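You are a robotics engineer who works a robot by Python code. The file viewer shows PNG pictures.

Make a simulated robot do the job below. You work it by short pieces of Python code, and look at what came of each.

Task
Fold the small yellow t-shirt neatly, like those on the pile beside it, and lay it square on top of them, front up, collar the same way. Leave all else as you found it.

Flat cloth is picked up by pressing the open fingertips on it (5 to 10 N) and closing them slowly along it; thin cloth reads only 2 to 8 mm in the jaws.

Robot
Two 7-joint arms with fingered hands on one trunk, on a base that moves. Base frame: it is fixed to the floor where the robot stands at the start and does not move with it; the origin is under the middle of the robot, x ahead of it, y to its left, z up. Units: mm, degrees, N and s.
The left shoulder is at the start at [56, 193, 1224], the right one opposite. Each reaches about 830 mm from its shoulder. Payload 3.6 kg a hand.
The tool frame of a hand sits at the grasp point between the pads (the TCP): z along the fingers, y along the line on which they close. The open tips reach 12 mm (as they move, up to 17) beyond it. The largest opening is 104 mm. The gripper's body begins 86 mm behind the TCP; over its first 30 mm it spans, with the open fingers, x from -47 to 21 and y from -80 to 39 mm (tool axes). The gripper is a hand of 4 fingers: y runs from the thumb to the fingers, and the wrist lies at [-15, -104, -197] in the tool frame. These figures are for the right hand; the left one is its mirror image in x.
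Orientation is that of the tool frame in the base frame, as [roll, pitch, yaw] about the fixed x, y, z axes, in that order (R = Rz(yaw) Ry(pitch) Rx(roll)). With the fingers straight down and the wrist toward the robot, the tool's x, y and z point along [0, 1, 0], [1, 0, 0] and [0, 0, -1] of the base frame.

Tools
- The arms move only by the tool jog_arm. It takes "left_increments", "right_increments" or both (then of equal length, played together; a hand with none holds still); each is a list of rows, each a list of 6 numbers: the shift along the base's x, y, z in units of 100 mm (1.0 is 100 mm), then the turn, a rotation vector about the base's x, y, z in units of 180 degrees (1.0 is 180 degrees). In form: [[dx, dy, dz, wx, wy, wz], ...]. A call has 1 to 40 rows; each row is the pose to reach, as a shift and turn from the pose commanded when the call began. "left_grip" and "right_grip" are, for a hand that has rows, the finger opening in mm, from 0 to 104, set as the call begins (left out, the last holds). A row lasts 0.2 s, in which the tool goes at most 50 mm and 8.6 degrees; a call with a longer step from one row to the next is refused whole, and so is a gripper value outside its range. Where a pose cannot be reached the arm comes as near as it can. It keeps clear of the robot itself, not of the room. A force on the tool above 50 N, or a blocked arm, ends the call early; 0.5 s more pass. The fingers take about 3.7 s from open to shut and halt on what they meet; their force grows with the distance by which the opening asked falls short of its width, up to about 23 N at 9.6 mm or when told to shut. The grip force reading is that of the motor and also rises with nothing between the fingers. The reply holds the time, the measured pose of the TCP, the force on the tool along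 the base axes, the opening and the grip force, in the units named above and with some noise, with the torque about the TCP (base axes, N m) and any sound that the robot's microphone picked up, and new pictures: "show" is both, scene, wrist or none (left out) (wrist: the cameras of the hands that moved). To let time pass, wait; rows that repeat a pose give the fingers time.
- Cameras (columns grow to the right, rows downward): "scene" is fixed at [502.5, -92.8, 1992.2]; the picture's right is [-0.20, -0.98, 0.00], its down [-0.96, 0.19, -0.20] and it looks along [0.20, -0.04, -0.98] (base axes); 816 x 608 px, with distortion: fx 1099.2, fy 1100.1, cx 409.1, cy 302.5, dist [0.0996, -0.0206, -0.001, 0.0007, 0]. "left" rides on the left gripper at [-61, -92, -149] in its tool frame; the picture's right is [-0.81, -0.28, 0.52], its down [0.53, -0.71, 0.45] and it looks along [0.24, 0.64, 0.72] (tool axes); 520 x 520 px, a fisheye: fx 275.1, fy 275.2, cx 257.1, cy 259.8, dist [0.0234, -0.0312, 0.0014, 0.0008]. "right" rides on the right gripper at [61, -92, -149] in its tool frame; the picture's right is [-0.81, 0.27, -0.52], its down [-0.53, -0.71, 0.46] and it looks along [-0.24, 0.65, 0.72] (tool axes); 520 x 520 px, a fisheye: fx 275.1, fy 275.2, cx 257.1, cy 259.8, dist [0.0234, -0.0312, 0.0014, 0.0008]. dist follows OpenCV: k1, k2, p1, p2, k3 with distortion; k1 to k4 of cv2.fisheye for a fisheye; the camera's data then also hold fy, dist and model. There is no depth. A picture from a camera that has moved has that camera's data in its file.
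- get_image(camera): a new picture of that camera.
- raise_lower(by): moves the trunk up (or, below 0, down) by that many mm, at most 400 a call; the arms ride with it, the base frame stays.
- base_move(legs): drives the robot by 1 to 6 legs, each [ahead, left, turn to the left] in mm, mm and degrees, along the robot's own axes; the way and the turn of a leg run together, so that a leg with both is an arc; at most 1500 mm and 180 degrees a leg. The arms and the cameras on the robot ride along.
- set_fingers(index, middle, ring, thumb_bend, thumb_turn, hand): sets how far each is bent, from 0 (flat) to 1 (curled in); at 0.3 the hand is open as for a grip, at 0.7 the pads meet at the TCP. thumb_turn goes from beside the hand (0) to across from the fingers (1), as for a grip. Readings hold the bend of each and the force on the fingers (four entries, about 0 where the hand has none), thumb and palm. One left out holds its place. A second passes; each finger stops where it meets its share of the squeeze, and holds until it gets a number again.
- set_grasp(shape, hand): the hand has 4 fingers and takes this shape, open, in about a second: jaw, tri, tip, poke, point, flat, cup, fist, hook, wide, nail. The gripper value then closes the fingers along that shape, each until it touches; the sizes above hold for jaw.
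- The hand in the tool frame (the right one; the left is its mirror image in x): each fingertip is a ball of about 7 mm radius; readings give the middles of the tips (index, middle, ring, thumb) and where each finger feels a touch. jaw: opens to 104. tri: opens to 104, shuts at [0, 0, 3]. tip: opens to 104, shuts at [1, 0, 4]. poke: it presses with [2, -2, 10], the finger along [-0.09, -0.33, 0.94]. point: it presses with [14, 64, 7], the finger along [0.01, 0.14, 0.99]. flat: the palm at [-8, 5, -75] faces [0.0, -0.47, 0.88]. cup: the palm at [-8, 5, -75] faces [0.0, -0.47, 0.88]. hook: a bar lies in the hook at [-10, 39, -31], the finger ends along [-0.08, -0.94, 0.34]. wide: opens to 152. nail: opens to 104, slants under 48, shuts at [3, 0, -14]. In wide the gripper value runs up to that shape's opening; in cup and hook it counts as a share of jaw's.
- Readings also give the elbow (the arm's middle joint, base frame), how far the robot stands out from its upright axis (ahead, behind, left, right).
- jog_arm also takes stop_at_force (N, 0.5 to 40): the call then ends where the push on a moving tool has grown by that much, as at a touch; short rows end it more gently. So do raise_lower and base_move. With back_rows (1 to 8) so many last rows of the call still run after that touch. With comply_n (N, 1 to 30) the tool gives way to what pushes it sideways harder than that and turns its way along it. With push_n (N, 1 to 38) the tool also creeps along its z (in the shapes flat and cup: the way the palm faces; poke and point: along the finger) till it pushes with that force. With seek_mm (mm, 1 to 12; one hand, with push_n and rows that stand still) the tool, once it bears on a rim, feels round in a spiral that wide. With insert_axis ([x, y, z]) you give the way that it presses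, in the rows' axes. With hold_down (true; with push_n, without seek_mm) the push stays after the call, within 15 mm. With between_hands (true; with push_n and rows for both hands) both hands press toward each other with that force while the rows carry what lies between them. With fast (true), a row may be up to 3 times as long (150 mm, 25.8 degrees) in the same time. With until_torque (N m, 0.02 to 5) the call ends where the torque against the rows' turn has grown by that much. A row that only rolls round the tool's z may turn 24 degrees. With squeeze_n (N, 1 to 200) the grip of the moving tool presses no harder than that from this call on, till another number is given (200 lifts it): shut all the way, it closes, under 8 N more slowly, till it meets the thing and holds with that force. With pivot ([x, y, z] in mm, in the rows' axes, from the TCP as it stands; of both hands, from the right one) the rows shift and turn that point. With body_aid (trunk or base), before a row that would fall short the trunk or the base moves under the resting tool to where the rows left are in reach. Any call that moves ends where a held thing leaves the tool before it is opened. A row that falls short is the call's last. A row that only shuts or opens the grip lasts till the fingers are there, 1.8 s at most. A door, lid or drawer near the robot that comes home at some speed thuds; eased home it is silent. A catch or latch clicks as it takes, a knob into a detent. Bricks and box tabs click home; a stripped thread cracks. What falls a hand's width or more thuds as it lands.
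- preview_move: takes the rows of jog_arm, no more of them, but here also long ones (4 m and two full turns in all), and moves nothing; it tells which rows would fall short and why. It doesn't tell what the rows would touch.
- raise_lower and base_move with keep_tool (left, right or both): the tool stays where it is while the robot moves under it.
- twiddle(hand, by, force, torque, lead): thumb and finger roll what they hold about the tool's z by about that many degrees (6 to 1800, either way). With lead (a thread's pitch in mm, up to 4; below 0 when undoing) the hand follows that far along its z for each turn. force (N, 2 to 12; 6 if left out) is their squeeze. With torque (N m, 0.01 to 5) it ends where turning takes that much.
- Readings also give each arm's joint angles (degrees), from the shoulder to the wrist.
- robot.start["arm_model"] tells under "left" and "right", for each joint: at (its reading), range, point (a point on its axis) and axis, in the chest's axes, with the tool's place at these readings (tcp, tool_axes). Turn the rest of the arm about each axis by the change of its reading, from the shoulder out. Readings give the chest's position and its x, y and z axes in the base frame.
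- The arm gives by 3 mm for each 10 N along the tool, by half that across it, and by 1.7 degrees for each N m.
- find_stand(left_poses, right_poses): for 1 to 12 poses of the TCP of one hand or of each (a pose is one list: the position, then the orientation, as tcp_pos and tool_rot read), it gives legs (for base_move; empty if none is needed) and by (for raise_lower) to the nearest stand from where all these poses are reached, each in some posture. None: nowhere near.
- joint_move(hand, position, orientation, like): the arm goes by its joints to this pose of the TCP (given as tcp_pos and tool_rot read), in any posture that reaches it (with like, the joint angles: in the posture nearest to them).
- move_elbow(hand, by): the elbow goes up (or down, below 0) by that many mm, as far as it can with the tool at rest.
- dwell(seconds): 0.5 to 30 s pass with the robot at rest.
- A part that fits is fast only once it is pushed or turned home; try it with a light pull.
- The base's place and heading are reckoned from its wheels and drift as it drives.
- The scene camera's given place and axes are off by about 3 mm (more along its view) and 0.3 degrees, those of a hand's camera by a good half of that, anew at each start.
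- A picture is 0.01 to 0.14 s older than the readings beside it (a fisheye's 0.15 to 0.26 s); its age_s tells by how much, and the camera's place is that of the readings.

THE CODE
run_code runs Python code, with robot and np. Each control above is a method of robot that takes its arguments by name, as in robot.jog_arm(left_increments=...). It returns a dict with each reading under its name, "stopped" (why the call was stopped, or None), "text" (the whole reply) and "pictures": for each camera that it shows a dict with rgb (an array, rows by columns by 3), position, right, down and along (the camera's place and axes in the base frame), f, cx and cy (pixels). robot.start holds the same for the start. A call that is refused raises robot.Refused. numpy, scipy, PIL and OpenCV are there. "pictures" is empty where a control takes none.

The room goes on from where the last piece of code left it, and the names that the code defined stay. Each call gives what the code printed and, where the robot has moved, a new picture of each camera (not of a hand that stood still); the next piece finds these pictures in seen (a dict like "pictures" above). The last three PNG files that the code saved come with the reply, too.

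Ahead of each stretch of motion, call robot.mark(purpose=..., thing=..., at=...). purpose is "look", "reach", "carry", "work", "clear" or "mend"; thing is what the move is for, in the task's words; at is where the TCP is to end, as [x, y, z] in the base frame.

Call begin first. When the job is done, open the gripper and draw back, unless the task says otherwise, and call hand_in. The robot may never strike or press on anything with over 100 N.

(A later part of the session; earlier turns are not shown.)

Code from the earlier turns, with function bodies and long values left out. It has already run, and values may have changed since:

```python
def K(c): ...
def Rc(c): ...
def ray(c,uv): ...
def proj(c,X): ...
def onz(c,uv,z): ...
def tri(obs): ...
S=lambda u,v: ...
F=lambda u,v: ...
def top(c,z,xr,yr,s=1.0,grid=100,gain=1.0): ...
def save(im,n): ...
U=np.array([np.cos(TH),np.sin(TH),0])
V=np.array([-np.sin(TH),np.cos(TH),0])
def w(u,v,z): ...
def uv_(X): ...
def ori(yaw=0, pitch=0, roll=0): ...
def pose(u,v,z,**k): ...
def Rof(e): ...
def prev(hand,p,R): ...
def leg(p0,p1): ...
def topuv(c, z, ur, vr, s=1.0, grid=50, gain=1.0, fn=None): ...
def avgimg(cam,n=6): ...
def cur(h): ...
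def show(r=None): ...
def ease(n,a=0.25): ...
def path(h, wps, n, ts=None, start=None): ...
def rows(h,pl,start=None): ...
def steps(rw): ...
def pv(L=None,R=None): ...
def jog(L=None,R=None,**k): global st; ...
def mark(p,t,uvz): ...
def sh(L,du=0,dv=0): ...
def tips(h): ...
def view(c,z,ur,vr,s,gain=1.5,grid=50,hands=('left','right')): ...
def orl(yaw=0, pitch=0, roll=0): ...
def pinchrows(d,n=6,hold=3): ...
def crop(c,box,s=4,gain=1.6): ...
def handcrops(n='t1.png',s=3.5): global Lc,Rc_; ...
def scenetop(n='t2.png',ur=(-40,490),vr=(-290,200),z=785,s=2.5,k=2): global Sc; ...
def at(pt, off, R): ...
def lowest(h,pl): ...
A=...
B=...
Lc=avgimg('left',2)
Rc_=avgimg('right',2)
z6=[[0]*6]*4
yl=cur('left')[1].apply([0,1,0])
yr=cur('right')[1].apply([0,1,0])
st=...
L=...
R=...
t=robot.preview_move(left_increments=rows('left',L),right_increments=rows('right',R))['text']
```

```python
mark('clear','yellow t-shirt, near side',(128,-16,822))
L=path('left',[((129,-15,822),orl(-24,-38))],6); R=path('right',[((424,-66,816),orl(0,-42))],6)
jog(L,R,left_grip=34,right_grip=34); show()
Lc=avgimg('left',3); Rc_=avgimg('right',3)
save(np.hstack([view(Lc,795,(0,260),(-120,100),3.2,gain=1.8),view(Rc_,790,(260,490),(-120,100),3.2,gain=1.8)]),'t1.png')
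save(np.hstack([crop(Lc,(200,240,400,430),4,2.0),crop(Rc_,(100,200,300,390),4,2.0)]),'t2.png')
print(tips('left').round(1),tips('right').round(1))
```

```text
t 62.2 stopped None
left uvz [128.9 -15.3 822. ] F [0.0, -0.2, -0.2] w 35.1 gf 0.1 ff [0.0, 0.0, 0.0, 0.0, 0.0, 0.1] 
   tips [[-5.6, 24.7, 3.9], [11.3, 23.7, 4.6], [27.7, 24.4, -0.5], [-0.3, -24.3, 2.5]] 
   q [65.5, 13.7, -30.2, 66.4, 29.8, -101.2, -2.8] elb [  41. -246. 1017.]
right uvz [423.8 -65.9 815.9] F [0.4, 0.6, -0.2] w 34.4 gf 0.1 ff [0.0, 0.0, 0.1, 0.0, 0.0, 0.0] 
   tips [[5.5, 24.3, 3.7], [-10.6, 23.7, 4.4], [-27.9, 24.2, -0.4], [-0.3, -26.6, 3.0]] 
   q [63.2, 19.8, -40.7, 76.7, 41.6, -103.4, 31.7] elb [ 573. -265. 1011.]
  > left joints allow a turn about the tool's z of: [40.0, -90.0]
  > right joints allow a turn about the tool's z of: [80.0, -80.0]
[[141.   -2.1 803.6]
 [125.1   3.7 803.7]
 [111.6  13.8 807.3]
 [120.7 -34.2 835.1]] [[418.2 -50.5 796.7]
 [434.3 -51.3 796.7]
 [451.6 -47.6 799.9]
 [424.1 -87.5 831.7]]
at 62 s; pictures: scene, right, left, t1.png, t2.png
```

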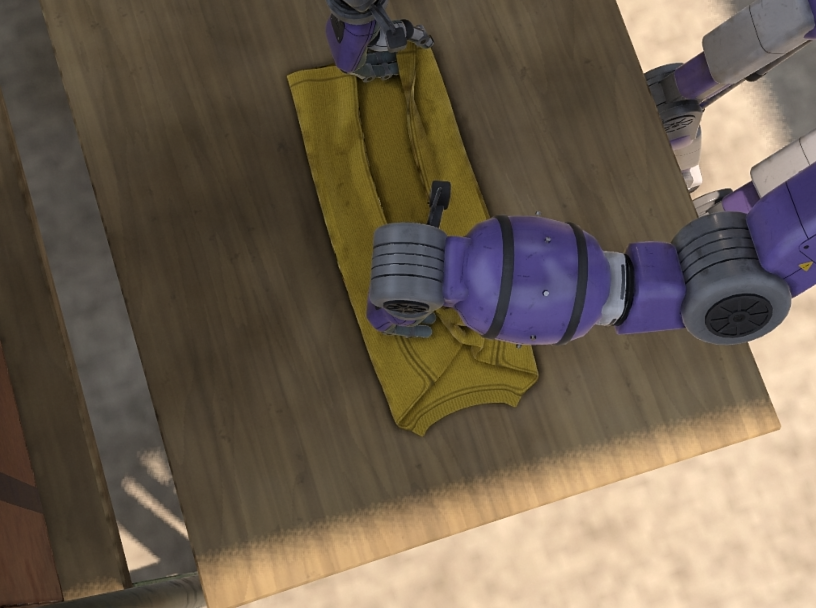

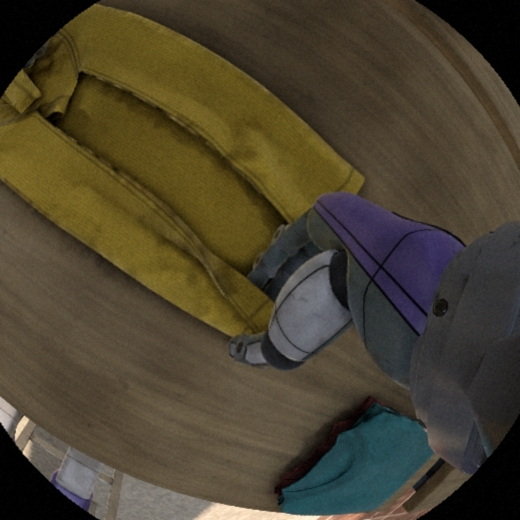

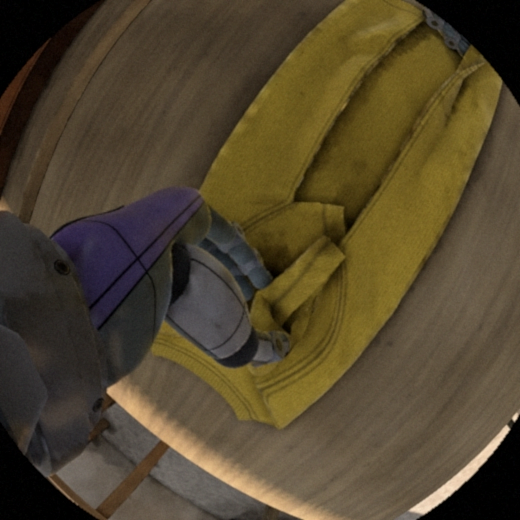

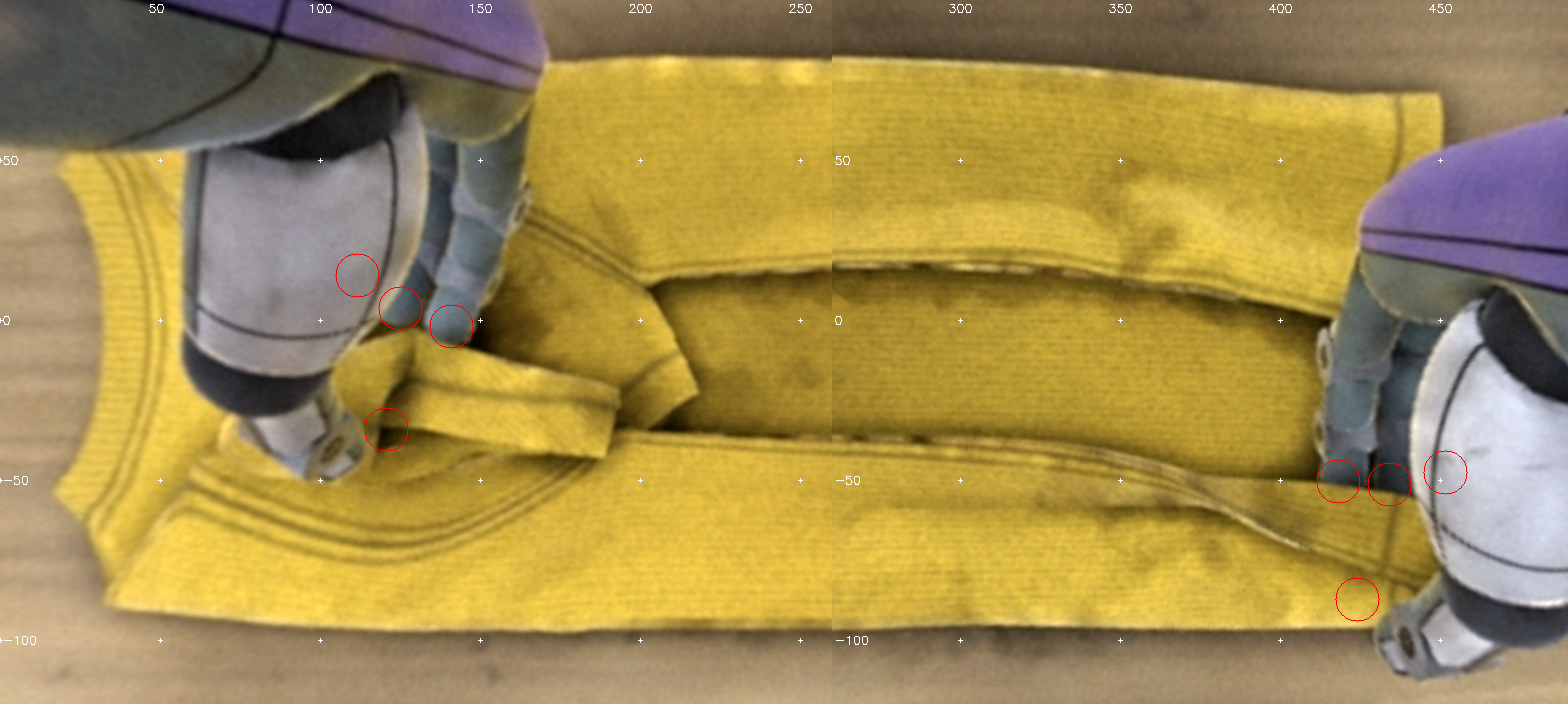

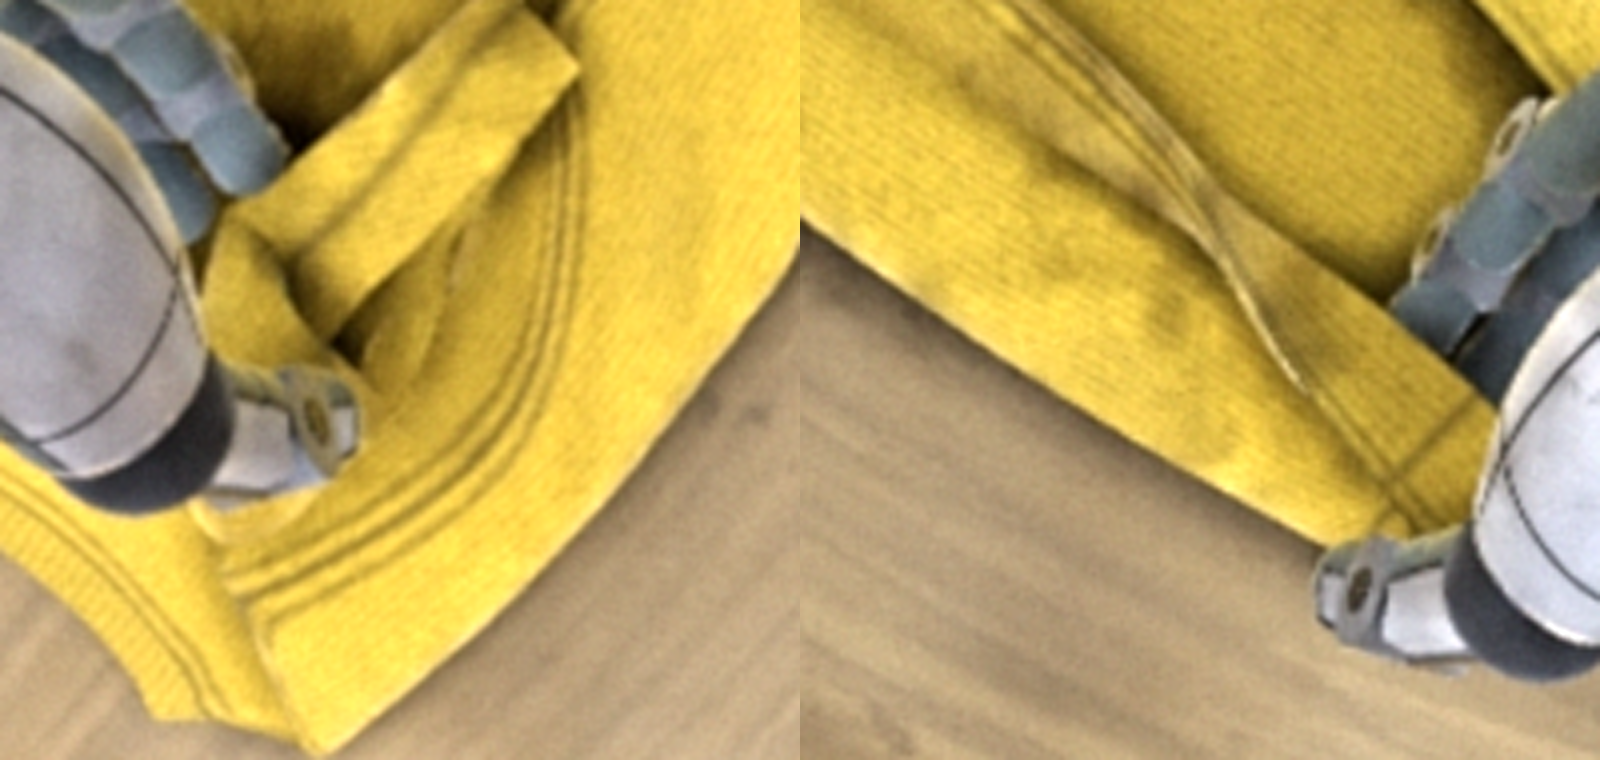

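```python
Sc=avgimg('scene',3)
save(np.hstack([crop(Sc,(400,290,540,430),6,1.6),crop(Sc,(330,0,470,140),6,1.6)]),'t1.png')
save(np.hstack([crop(Lc,(250,170,380,300),6,2.0),crop(Rc_,(0,30,130,160),6,2.0)]),'t2.png')
```

```text
at 62 s; pictures: t1.png, t2.png
```

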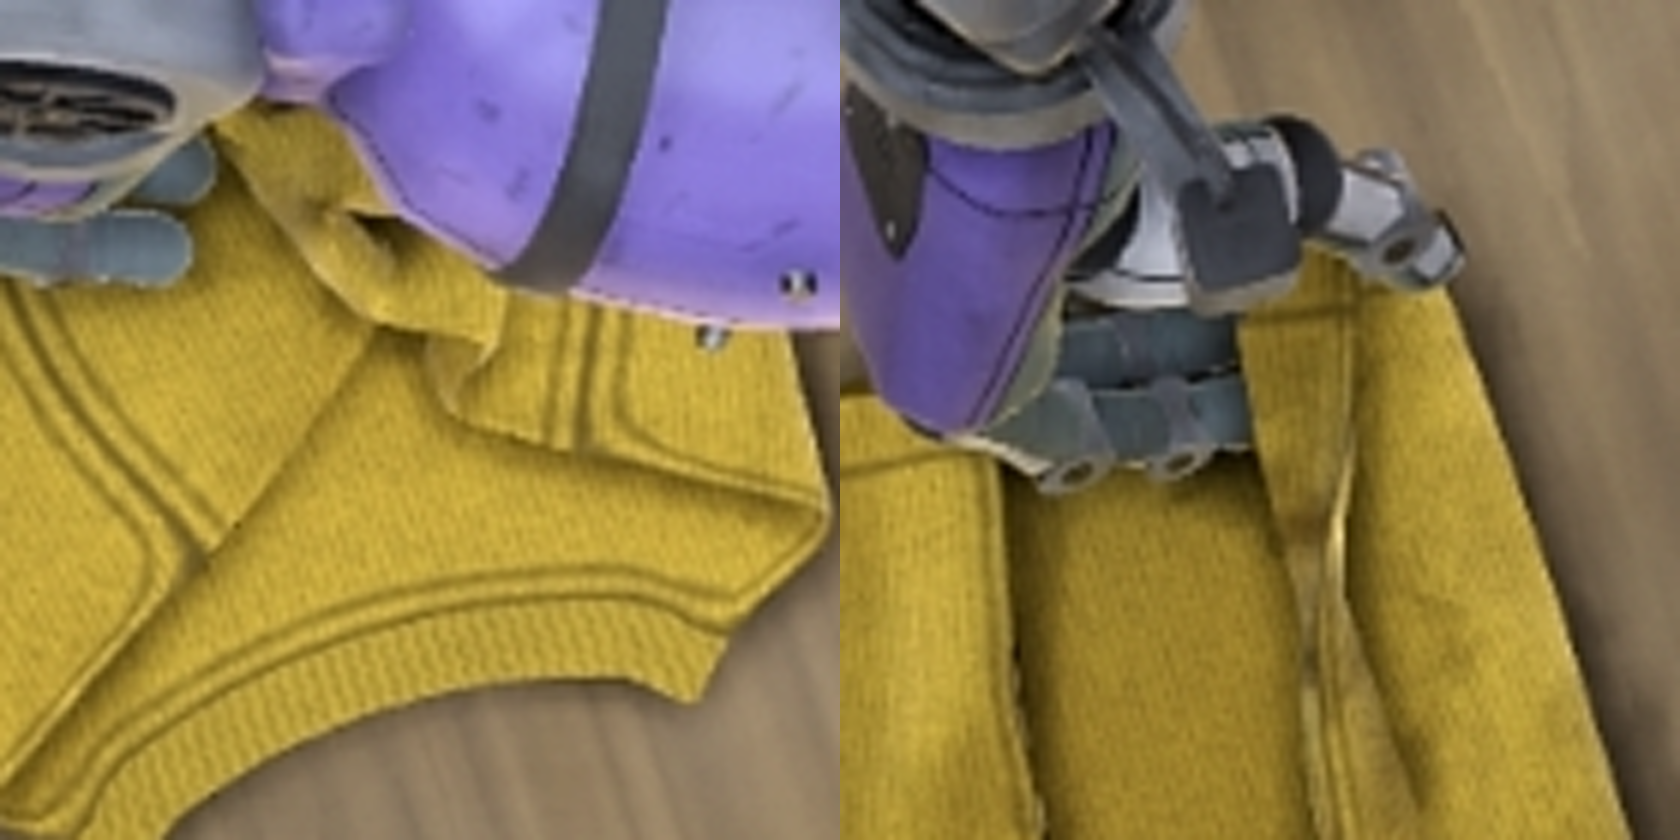

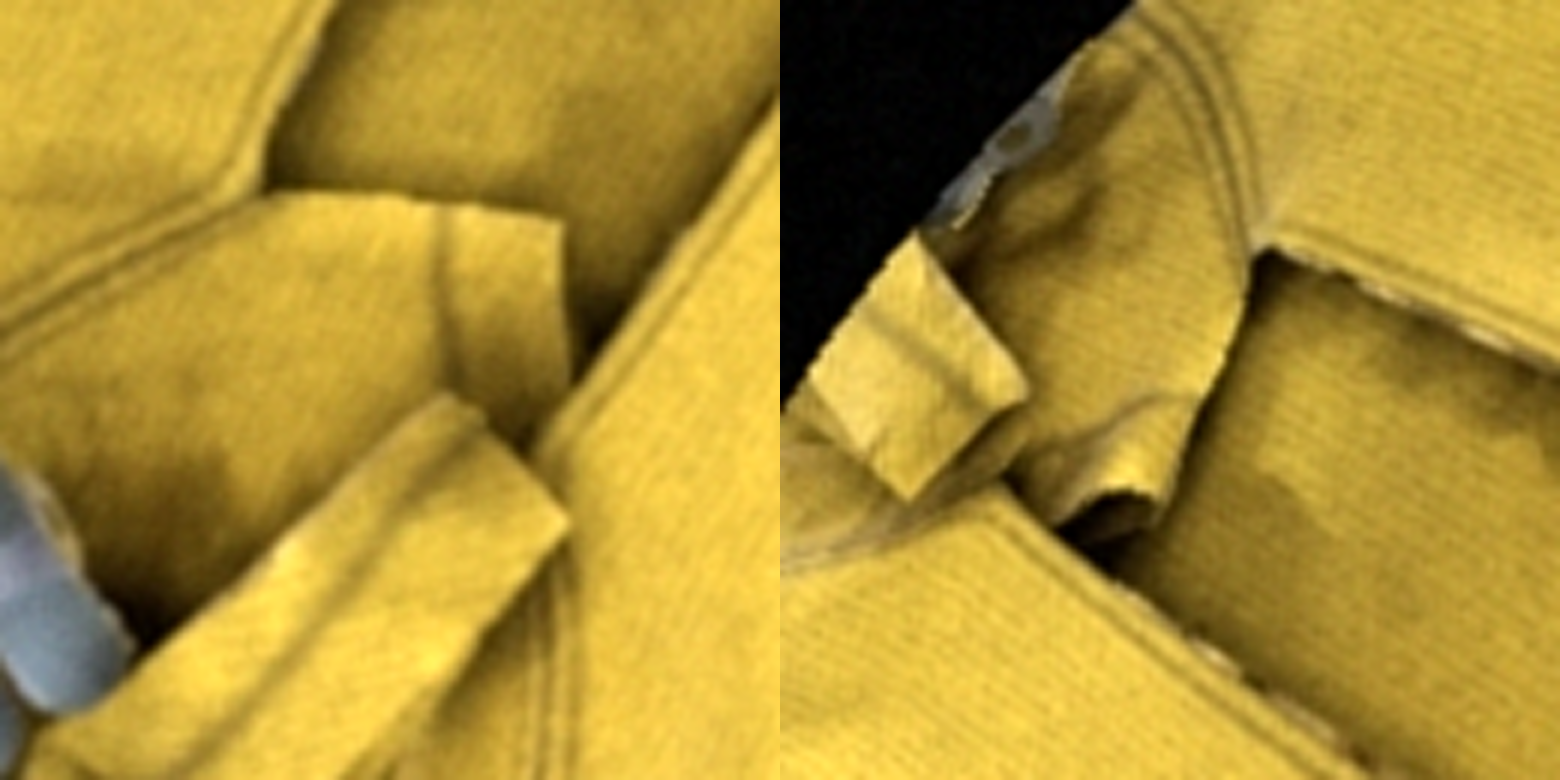

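```python
def cp(box,s,x,y): return (box[0]+(x+.5)/s-.5,box[1]+(y+.5)/s-.5)
for n,a,b in [('far pit',(264,192),(1255-780,255)),('near cuff corner',(570,522),(908-780,500)),('near pit',(540,440),(1005-780,482)),('far cuff corner',(562,222),(1168-780,500))]:
    X,e=tri([(Lc,cp((250,170),6,*a)),(Rc_,cp((0,30),6,*b))]); print(n,uv_(X).round(1),e)
save(topuv(Sc,795,(0,160),(-110,50),6,gain=1.6,grid=20),'t1.png')
```

```text
far pit [202.3  11.  790.3] [array([-0.5, -0.3]), array([-0.3,  0.4])]
near cuff corner [188.9 -41.3 808.7] [array([-0.2, -0.1]), array([-0.1,  0.1])]
near pit [194.8 -33.3 798. ] [array([-1. , -0.7]), array([-0.7,  0.8])]
far cuff corner [218.8 -22.8 791.2] [array([0.1, 0.1]), array([ 0.1, -0.2])]
at 62 s; pictures: t1.png
```

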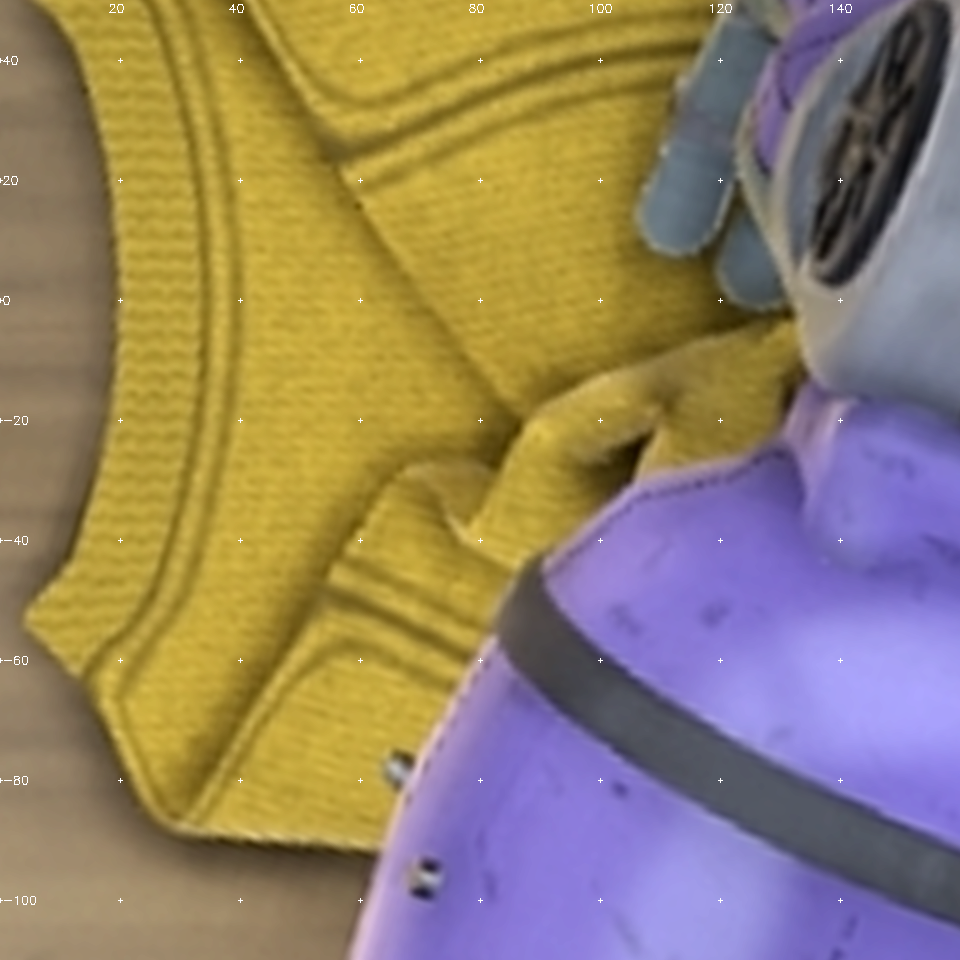

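```python
FM=[11,24,4]; TT=[0,-26,3]
print((orl(0,0,7).apply([28,24,0])-orl(0,0,7).apply([-6,24,4]))[2])
rl=-6 if (orl(0,0,7).apply([28,24,0])-orl(0,0,7).apply([-6,24,4]))[2]>4 else 6
mark('work','yellow t-shirt, brush the near flap flat',(150,40,850))
L=path('left',[at((126,6,816),FM,orl(-23,-32)),at((116,-30,828),FM,orl(-22,-22,rl/2)),at((106,-56,812),FM,orl(-21,-16,rl)),at((108,-50,801),FM,orl(-21,-16,rl)),at((120,-18,798.5),FM,orl(-21,-16,rl)),at((142,40,798.5),FM,orl(-21,-16,rl)),at((150,58,815),FM,orl(-21,-14,rl)),at((152,62,860),FM,orl(-15,-8))],30,ts=[0,.07,.2,.33,.41,.54,.76,.87,1])
R=path('right',[at((425,-80,828),TT,orl(0,-34)),at((428,-86,812),TT,orl(0,-8)),at((430,-88,800),TT,orl(0,14)),at((430,-65,798.5),TT,orl(0,15)),at((430,-34,797.5),TT,orl(0,15)),at((430,-20,812),TT,orl(0,14)),at((430,-18,860),TT,orl(0,8))],30,ts=[0,.08,.24,.42,.56,.76,.87,1])
print(steps(rows('left',L)),steps(rows('right',R)),lowest('left',L),lowest('right',R))
t=robot.preview_move(left_increments=rows('left',L),right_increments=rows('right',R))['text']; print(t[:200])
assert t.startswith('every') and min(lowest('left',L).min(),lowest('right',R).min())>794
jog(L,R); show(); scenetop(vr=(-200,140))
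```

```text
8.113742282340304
(np.float64(15.8), np.float64(3.2)) (np.float64(10.5), np.float64(6.6)) [800.1 798.  801.  814.4] [796.9 796.8 800.1 797.4]
every row is in reach
left fingertips at the last pose, as now bent (base frame): [[762.0, -104.0, 860.0], [745.0, -101.0, 860.0], [729.0, -98.0, 864.0], [749.0, -151.0, 868.0]]
right fingertips at th
t 68.8 stopped None
left uvz [156.2  37.3 867.1] F [-0.1, -0.1, -0.3] w 34.0 gf 0.0 ff [0.1, 0.0, 0.0, 0.1, 0.1, 0.0] 
   tips [[-5.6, 24.7, 3.9], [11.3, 23.7, 4.6], [27.7, 24.4, -0.5], [-0.3, -24.3, 2.5]] 
   q [55.0, 16.2, -22.3, 90.2, 23.1, -85.2, 8.2] elb [  23. -288.  983.]
right uvz [429.8   7.5 866.7] F [0.1, -0.1, 0.3] w 34.4 gf 0.1 ff [0.0, 0.1, 0.0, 0.0, 0.0, 0.0] 
   tips [[5.5, 24.3, 3.7], [-10.6, 23.7, 4.4], [-27.9, 24.2, -0.4], [0.0, -25.0, 2.8]] 
   q [49.4, 32.7, -41.3, 109.2, 10.7, -73.0, 47.0] elb [ 637. -335.  991.]
  > left joints allow a turn about the tool's z of: [90.0, -120.0]
  > right joints allow a turn about the tool's z of: [120.0, -210.0]
at 69 s; pictures: scene, right, left, t2.png
```

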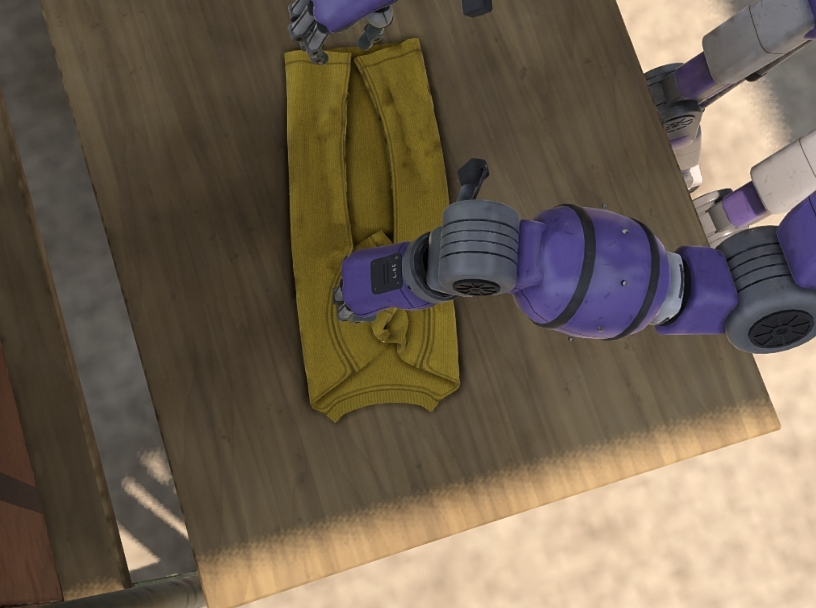

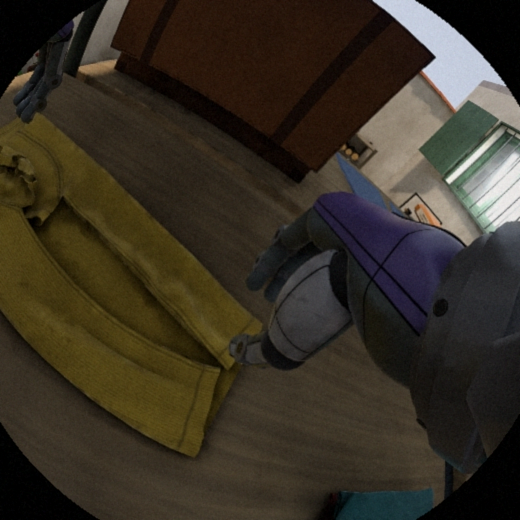

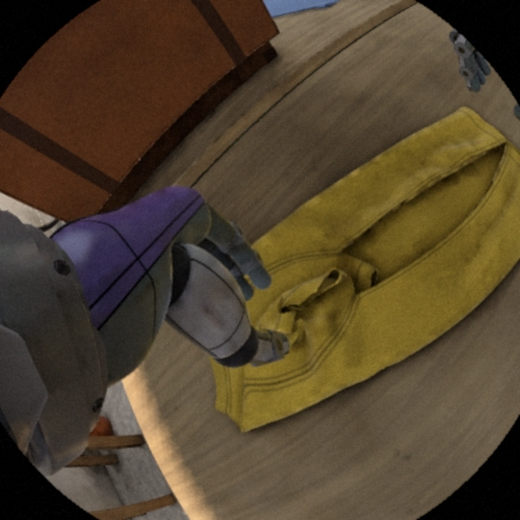

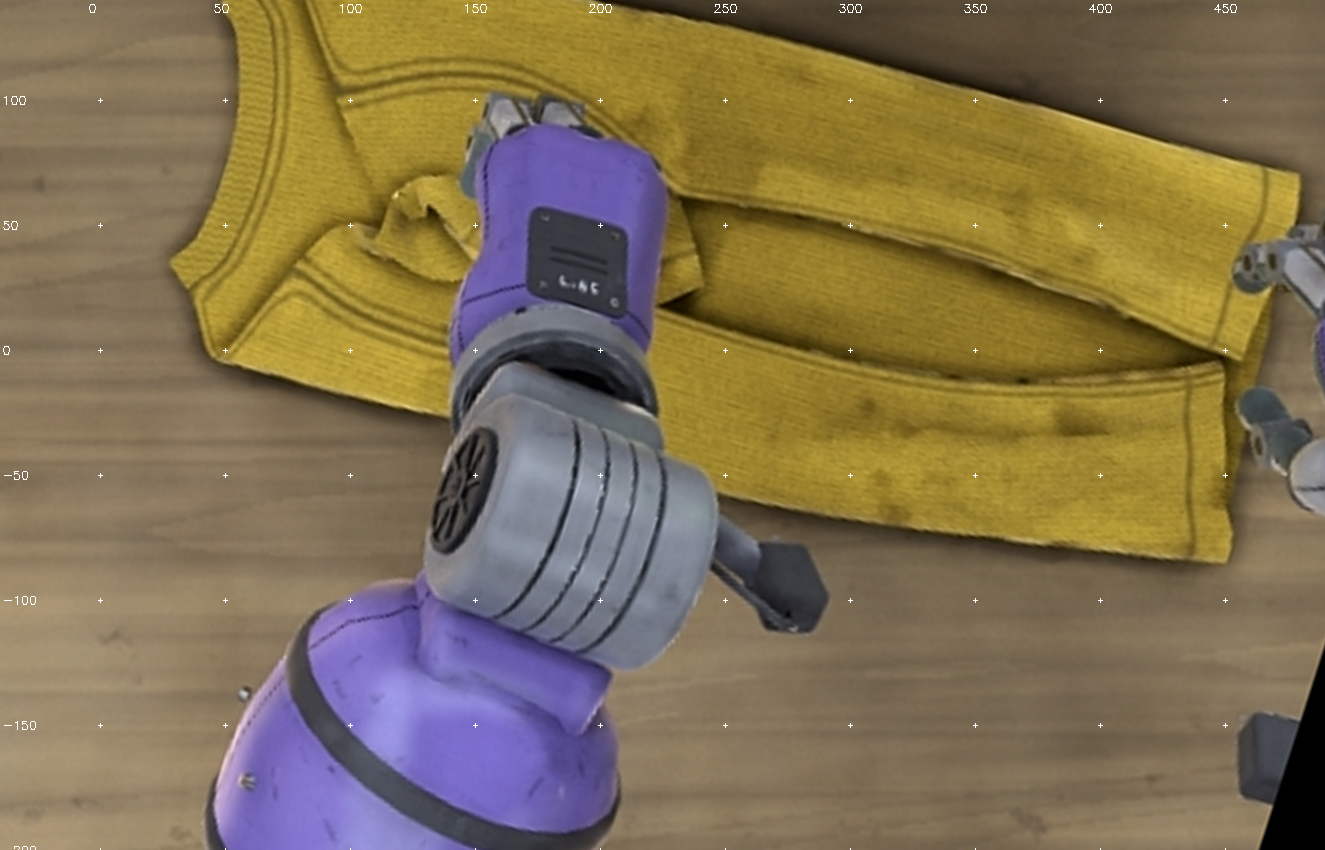

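```python
Lc=avgimg('left',5); Rc_=avgimg('right',5); Sc=avgimg('scene',3)
save(np.hstack([crop(Lc,(250,240,390,380),6,1.9),crop(Rc_,(0,110,100,250),6,2.2)]),'t1.png')
save(np.hstack([view(Lc,802,(80,260),(-30,130),4.5,gain=1.9,grid=20,hands=()),view(Sc,802,(80,260),(-30,130),4.5,gain=1.6,grid=20,hands=())]),'t2.png')
save(topuv(Sc,788,(0,500),(-120,200),2.8,gain=1.5),'t3.png')
```

```text
at 69 s; pictures: t1.png, t2.png, t3.png
```

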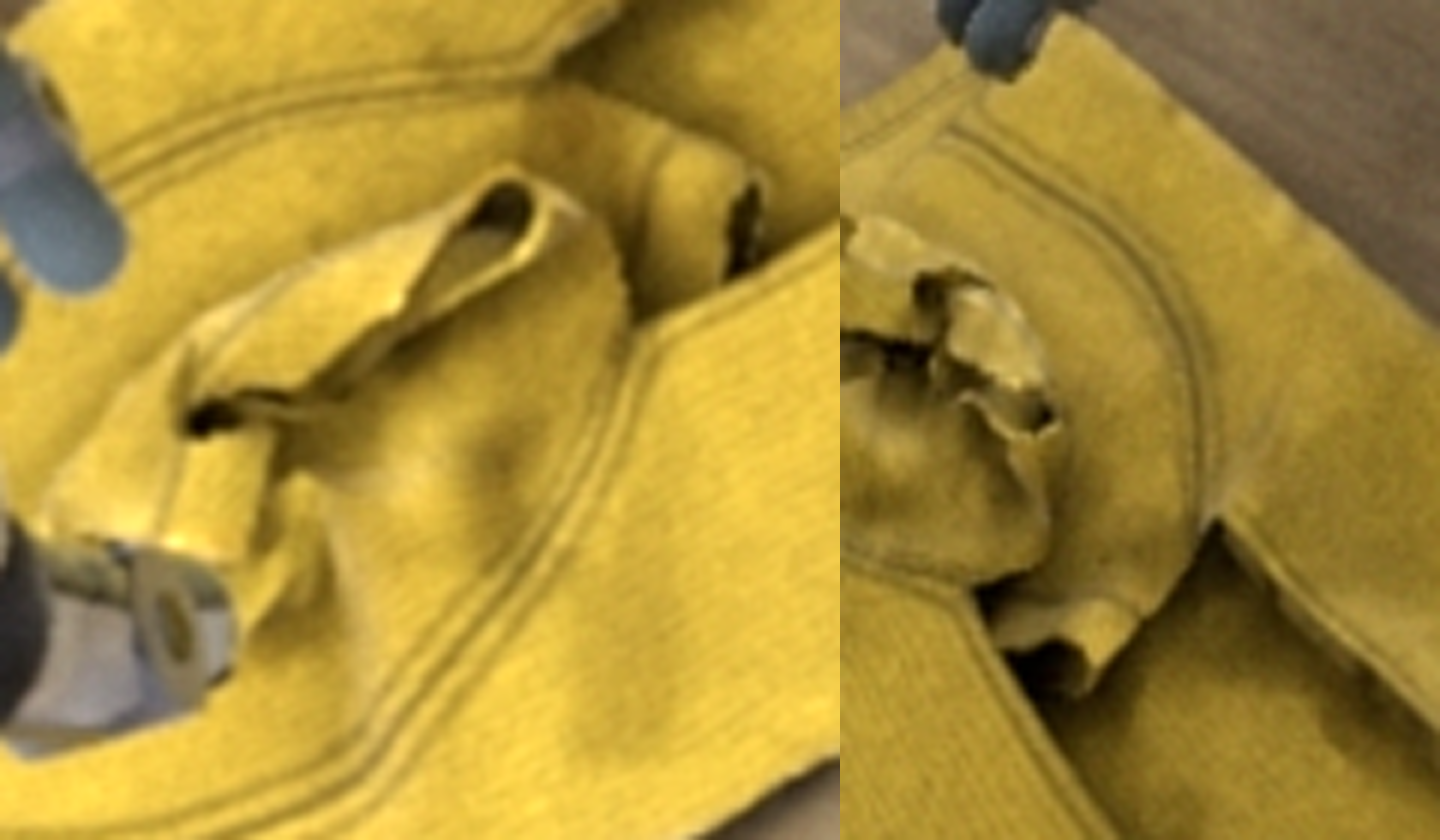

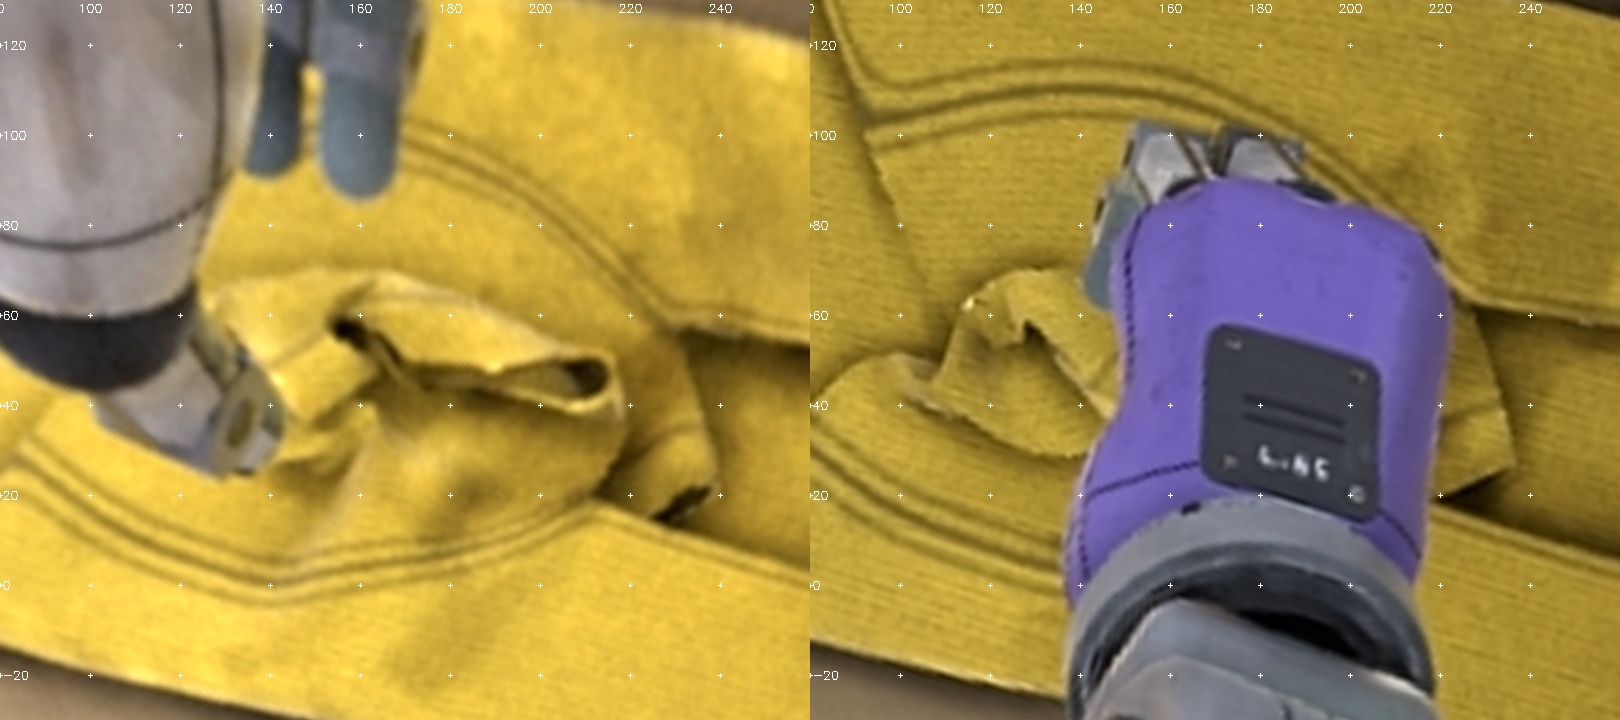

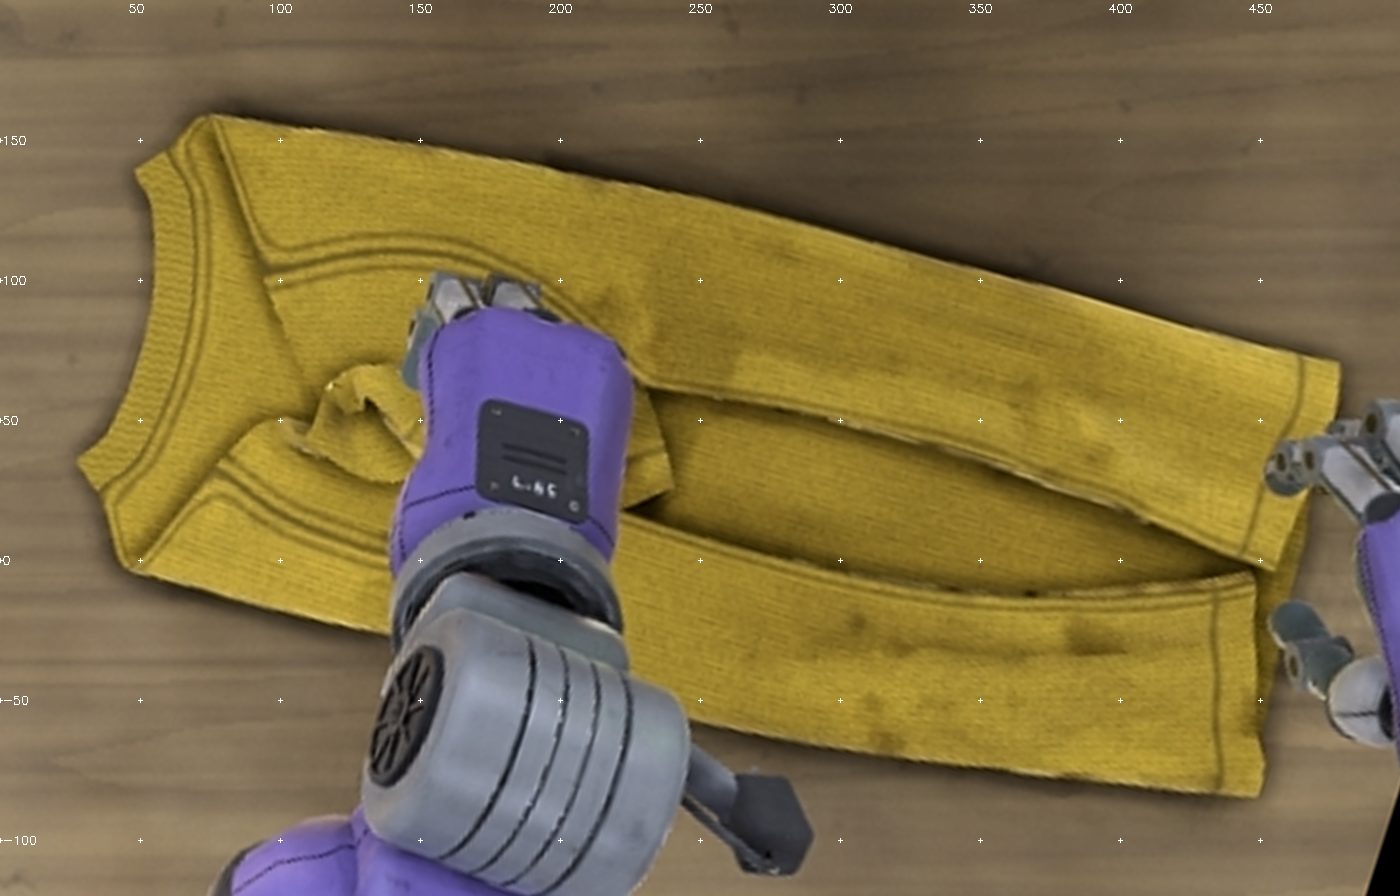

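```python
bl=(250,240); br=(0,110)
for n,a,b in [('far pit',(553,78),(1215-840,520)),('near pit',(635,335),(975-840,592)),('cuff corner',(535,215),(1056-840,420)),('kink',(195,418),(925-840,295)),('kink2',(300,400),(935-840,345))]:
    X,e=tri([(Lc,cp(bl,6,*a)),(Rc_,cp(br,6,*b))]); print(n,uv_(X).round(1),e)
# the tip as seen by the left camera, at several heights
for n,a in [('tip',(250,562)),('tip seam',(160,545)),('band end',(275,430)),('fold left',(50,510)),('bump',(300,478))]:
    print(n,[uv_(onz(Lc,cp(bl,6,*a),z)[0]).round() for z in (798,806,814)])
save(np.hstack([crop(Sc,(360,290,430,360),11,1.6),crop(Rc_,(0,125,70,195),11,2.2)]),'t1.png')
print(uv_(Lc['position']),uv_(Rc_['position']),uv_(Sc['position']))
```

```text
far pit [231.9  60.9 792.4] [array([-0.5, -1. ]), array([-0.8,  0.6])]
near pit [211.3  22.  791.7] [array([-0.1, -0. ]), array([-0.1,  0.1])]
cuff corner [212.6  38.1 816.7] [array([-0.8, -1.6]), array([-1.3,  0.9])]
kink [155.9  55.5 803.9] [array([0.7, 1.7]), array([ 1.2, -0.8])]
kink2 [169.9  46.5 804.6] [array([0.2, 0.6]), array([ 0.4, -0.2])]
tip [array([148.,  37., 798.]), array([149.,  34., 806.]), array([151.,  31., 814.])]
tip seam [array([139.,  49., 798.]), array([141.,  45., 806.]), array([143.,  42., 814.])]
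band end [array([163.,  49., 798.]), array([165.,  46., 806.]), array([166.,  42., 814.])]
fold left [array([128.,  66., 798.]), array([130.,  62., 806.]), array([133.,  58., 814.])]
bump [array([162.,  41., 798.]), array([163.,  38., 806.]), array([164.,  35., 814.])]
[ 196.43925413  -46.38662995 1027.        ] [ 369.82805684 -104.95507789 1000.6       ] [ -88.40691104   97.31710066 1992.2       ]
at 69 s; pictures: t1.png
```

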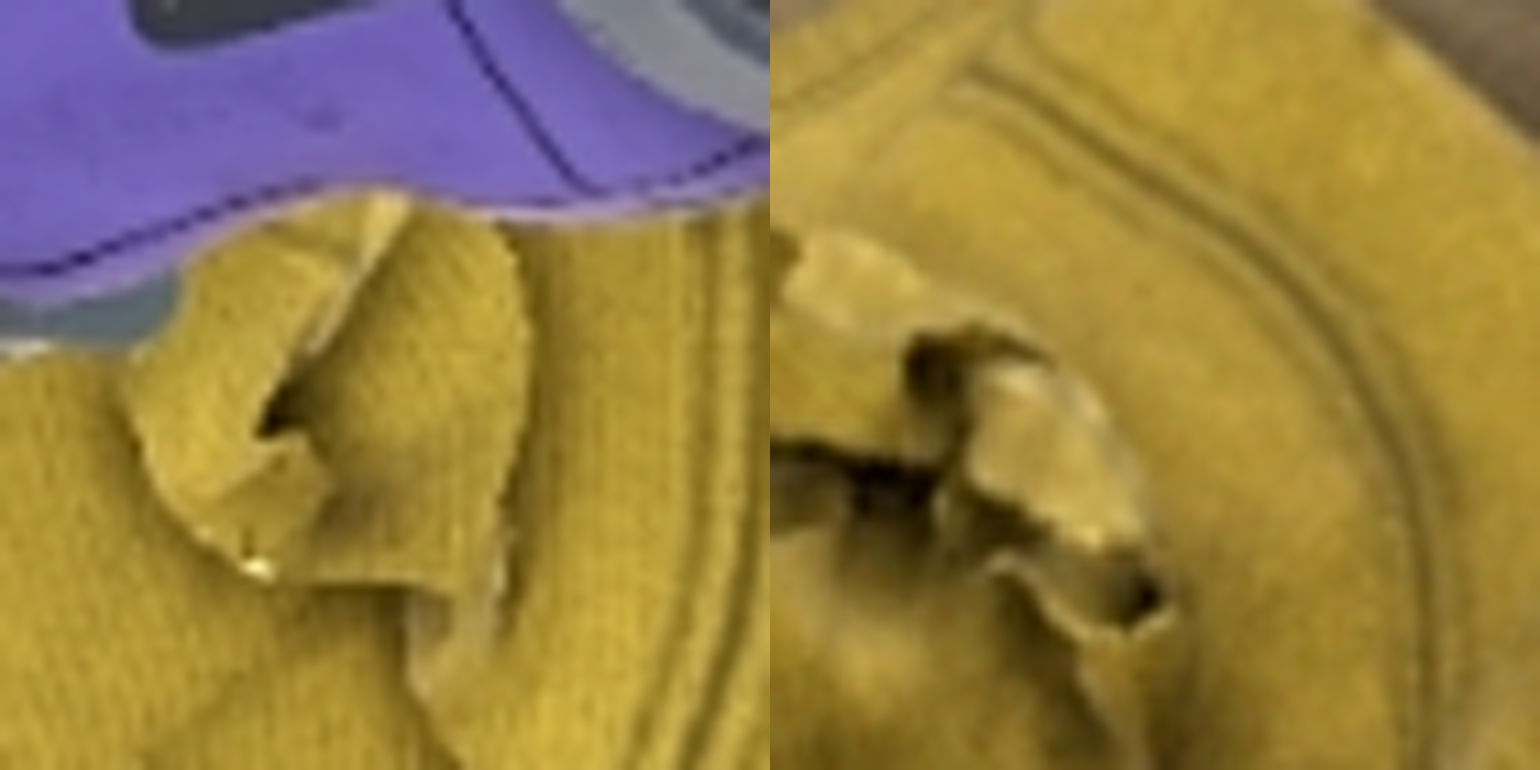

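```python
mark('mend','yellow t-shirt, bunched near sleeve',(149,48,809))
L=path('left',[((150,47,835),orl(-6,-5)),((149,48,809),orl(-4,-4))],7)
jog(L,None,left_grip=40); show()
Lc=avgimg('left',3); print(tips('left').round(1))
save(crop(Lc,(200,220,400,420),5,1.9),'t1.png')
```

```text
t 70.6 stopped None
left uvz [149.1  48.3 808.8] F [-0.3, 0.4, -0.3] w 39.7 gf 0.1 ff [0.1, 0.1, 0.0, 0.1, 0.0, 0.0] 
   tips [[-6.0, 27.5, 4.1], [10.8, 27.0, 3.9], [26.9, 26.6, 0.1], [0.4, -27.8, 2.7]] 
   q [49.5, 13.8, -21.9, 84.9, 12.8, -73.4, 17.3] elb [  36. -311.  964.]
right uvz [430.    7.6 866.8] F [0.3, 0.1, 0.0] w 34.4 gf 0.0 ff [0.1, 0.0, 0.0, 0.0, 0.1, 0.1] 
   tips [[5.5, 24.3, 3.7], [-10.6, 23.7, 4.4], [-27.9, 24.2, -0.4], [0.0, -25.0, 2.8]] 
   q [49.4, 32.8, -41.3, 109.2, 10.7, -73.0, 47.0] elb [ 637. -335.  991.]
  > left joints allow a turn about the tool's z of: [90.0, -100.0]
[[156.9  75.  802.8]
 [140.1  75.6 803. ]
 [124.1  76.6 806.8]
 [146.8  20.5 808. ]]
at 71 s; pictures: scene, left, t1.png
```

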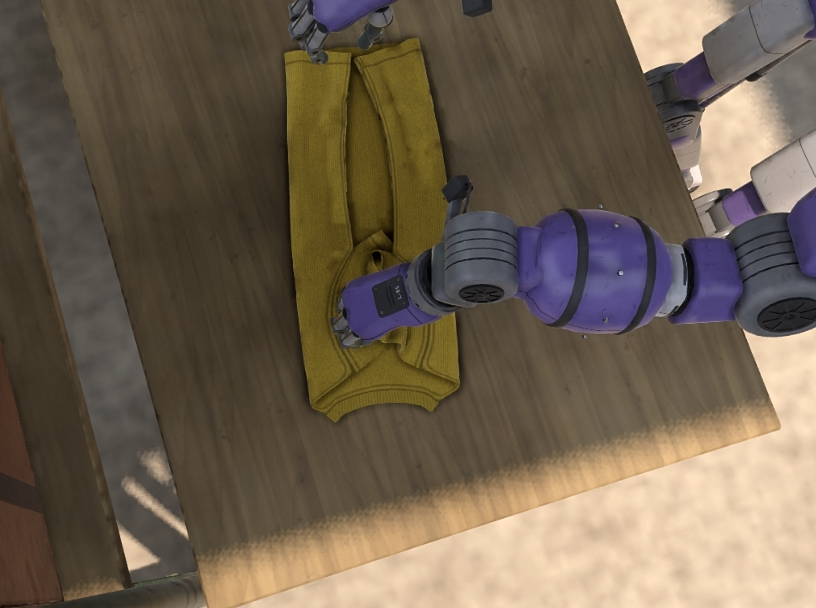

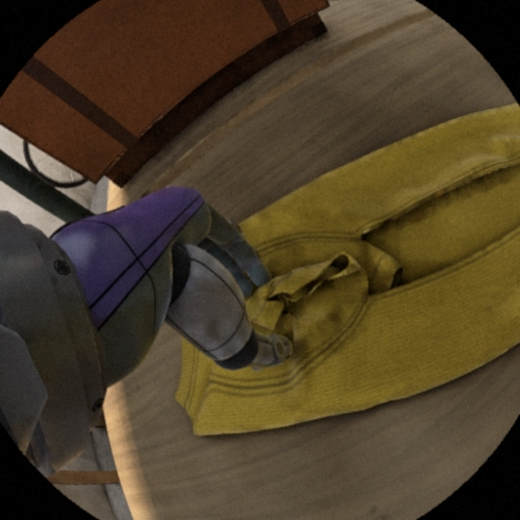

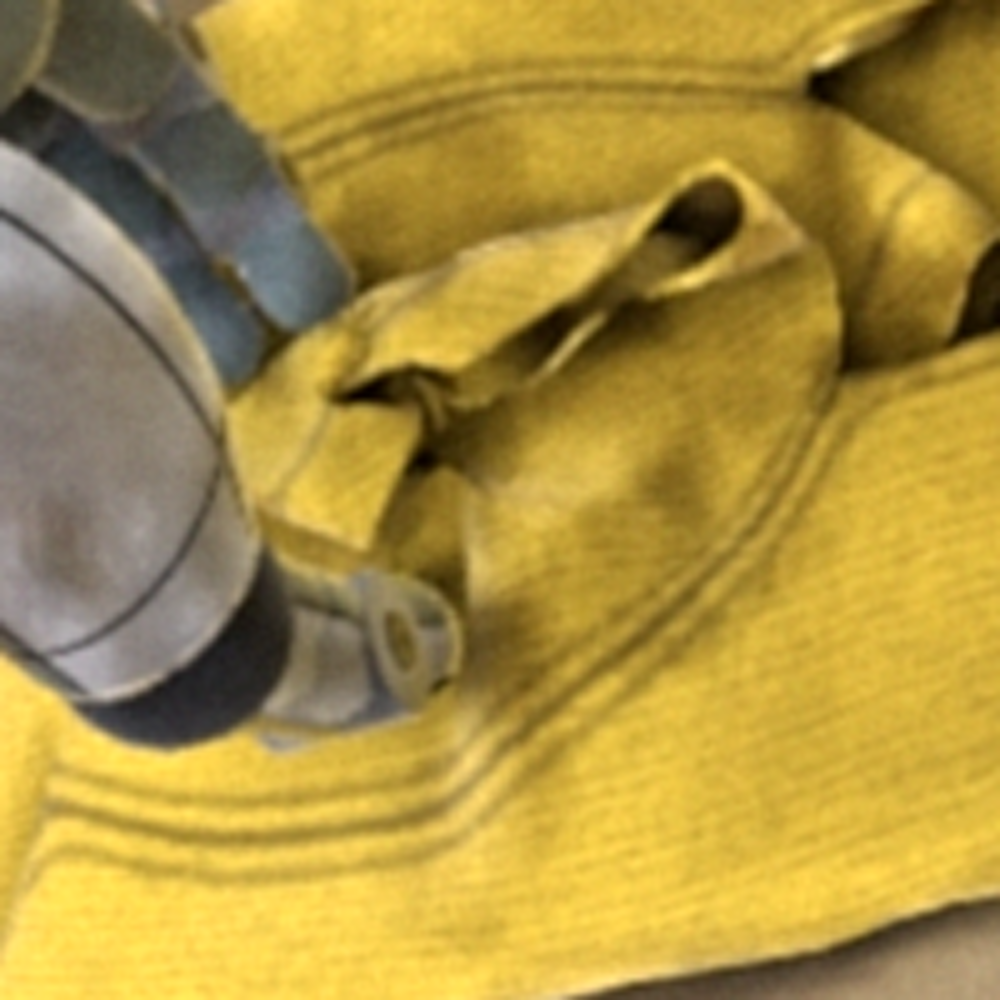

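```python
st=robot.jog_arm(left_increments=pinchrows(14*V+1.5*U,7,2),left_grip=0); show()
Lc=avgimg('left',2); a=crop(Lc,(200,220,400,420),4,1.9)
L=path('left',[((154,72,830),orl(-6,-8))],4)
jog(L,None); show()
Lc=avgimg('left',2); b=crop(Lc,(200,220,400,420),4,1.9)
save(np.hstack([a,b]),'t1.png')
```

```text
t 72.9 stopped None
left uvz [151.1  61.9 809.1] F [-0.5, 0.1, -0.5] w 0.0 gf 22.7 ff [0.0, 0.0, 0.0, 0.0, 0.1, 0.0] 
   tips [[-7.2, 5.4, 5.4], [9.9, -1.0, 5.0], [28.3, -0.6, -1.1], [-0.2, -8.1, 4.0]] 
   q [51.9, 12.8, -22.1, 81.0, 12.9, -72.1, 16.6] elb [  41. -299.  970.]
right uvz [430.1   7.5 866.7] F [0.3, 0.2, 0.1] w 34.4 gf 0.1 ff [0.0, 0.1, 0.0, 0.0, 0.1, 0.0] 
   tips [[5.5, 24.3, 3.7], [-10.6, 23.7, 4.4], [-27.9, 24.2, -0.4], [0.0, -25.0, 2.8]] 
   q [49.4, 32.8, -41.3, 109.2, 10.7, -73.0, 47.0] elb [ 637. -335.  991.]
  > left joints allow a turn about the tool's z of: [80.0, -90.0]
t 74.2 stopped None
left uvz [153.9  72.  829.8] F [-0.3, 0.1, -0.4] w 0.0 gf 22.6 ff [0.0, 0.1, 0.1, 0.0, 0.0, 0.0] 
   tips [[-7.2, 5.4, 5.4], [12.3, -1.1, 4.3], [28.3, -0.6, -1.1], [-0.2, -8.1, 4.0]] 
   q [57.7, 11.8, -22.5, 76.8, 15.9, -77.3, 13.4] elb [  47. -275.  988.]
right uvz [430.    7.5 866.7] F [0.3, 0.0, 0.2] w 34.4 gf 0.0 ff [0.1, 0.0, 0.0, 0.0, 0.0, 0.1] 
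   tips [[5.5, 24.3, 3.7], [-10.6, 23.7, 4.4], [-27.9, 24.2, -0.4], [0.0, -25.0, 2.8]] 
   q [49.4, 32.8, -41.3, 109.2, 10.7, -73.0, 47.0] elb [ 637. -335.  991.]
  > left joints allow a turn about the tool's z of: [70.0, -80.0]
at 74 s; pictures: scene, left, t1.png
```

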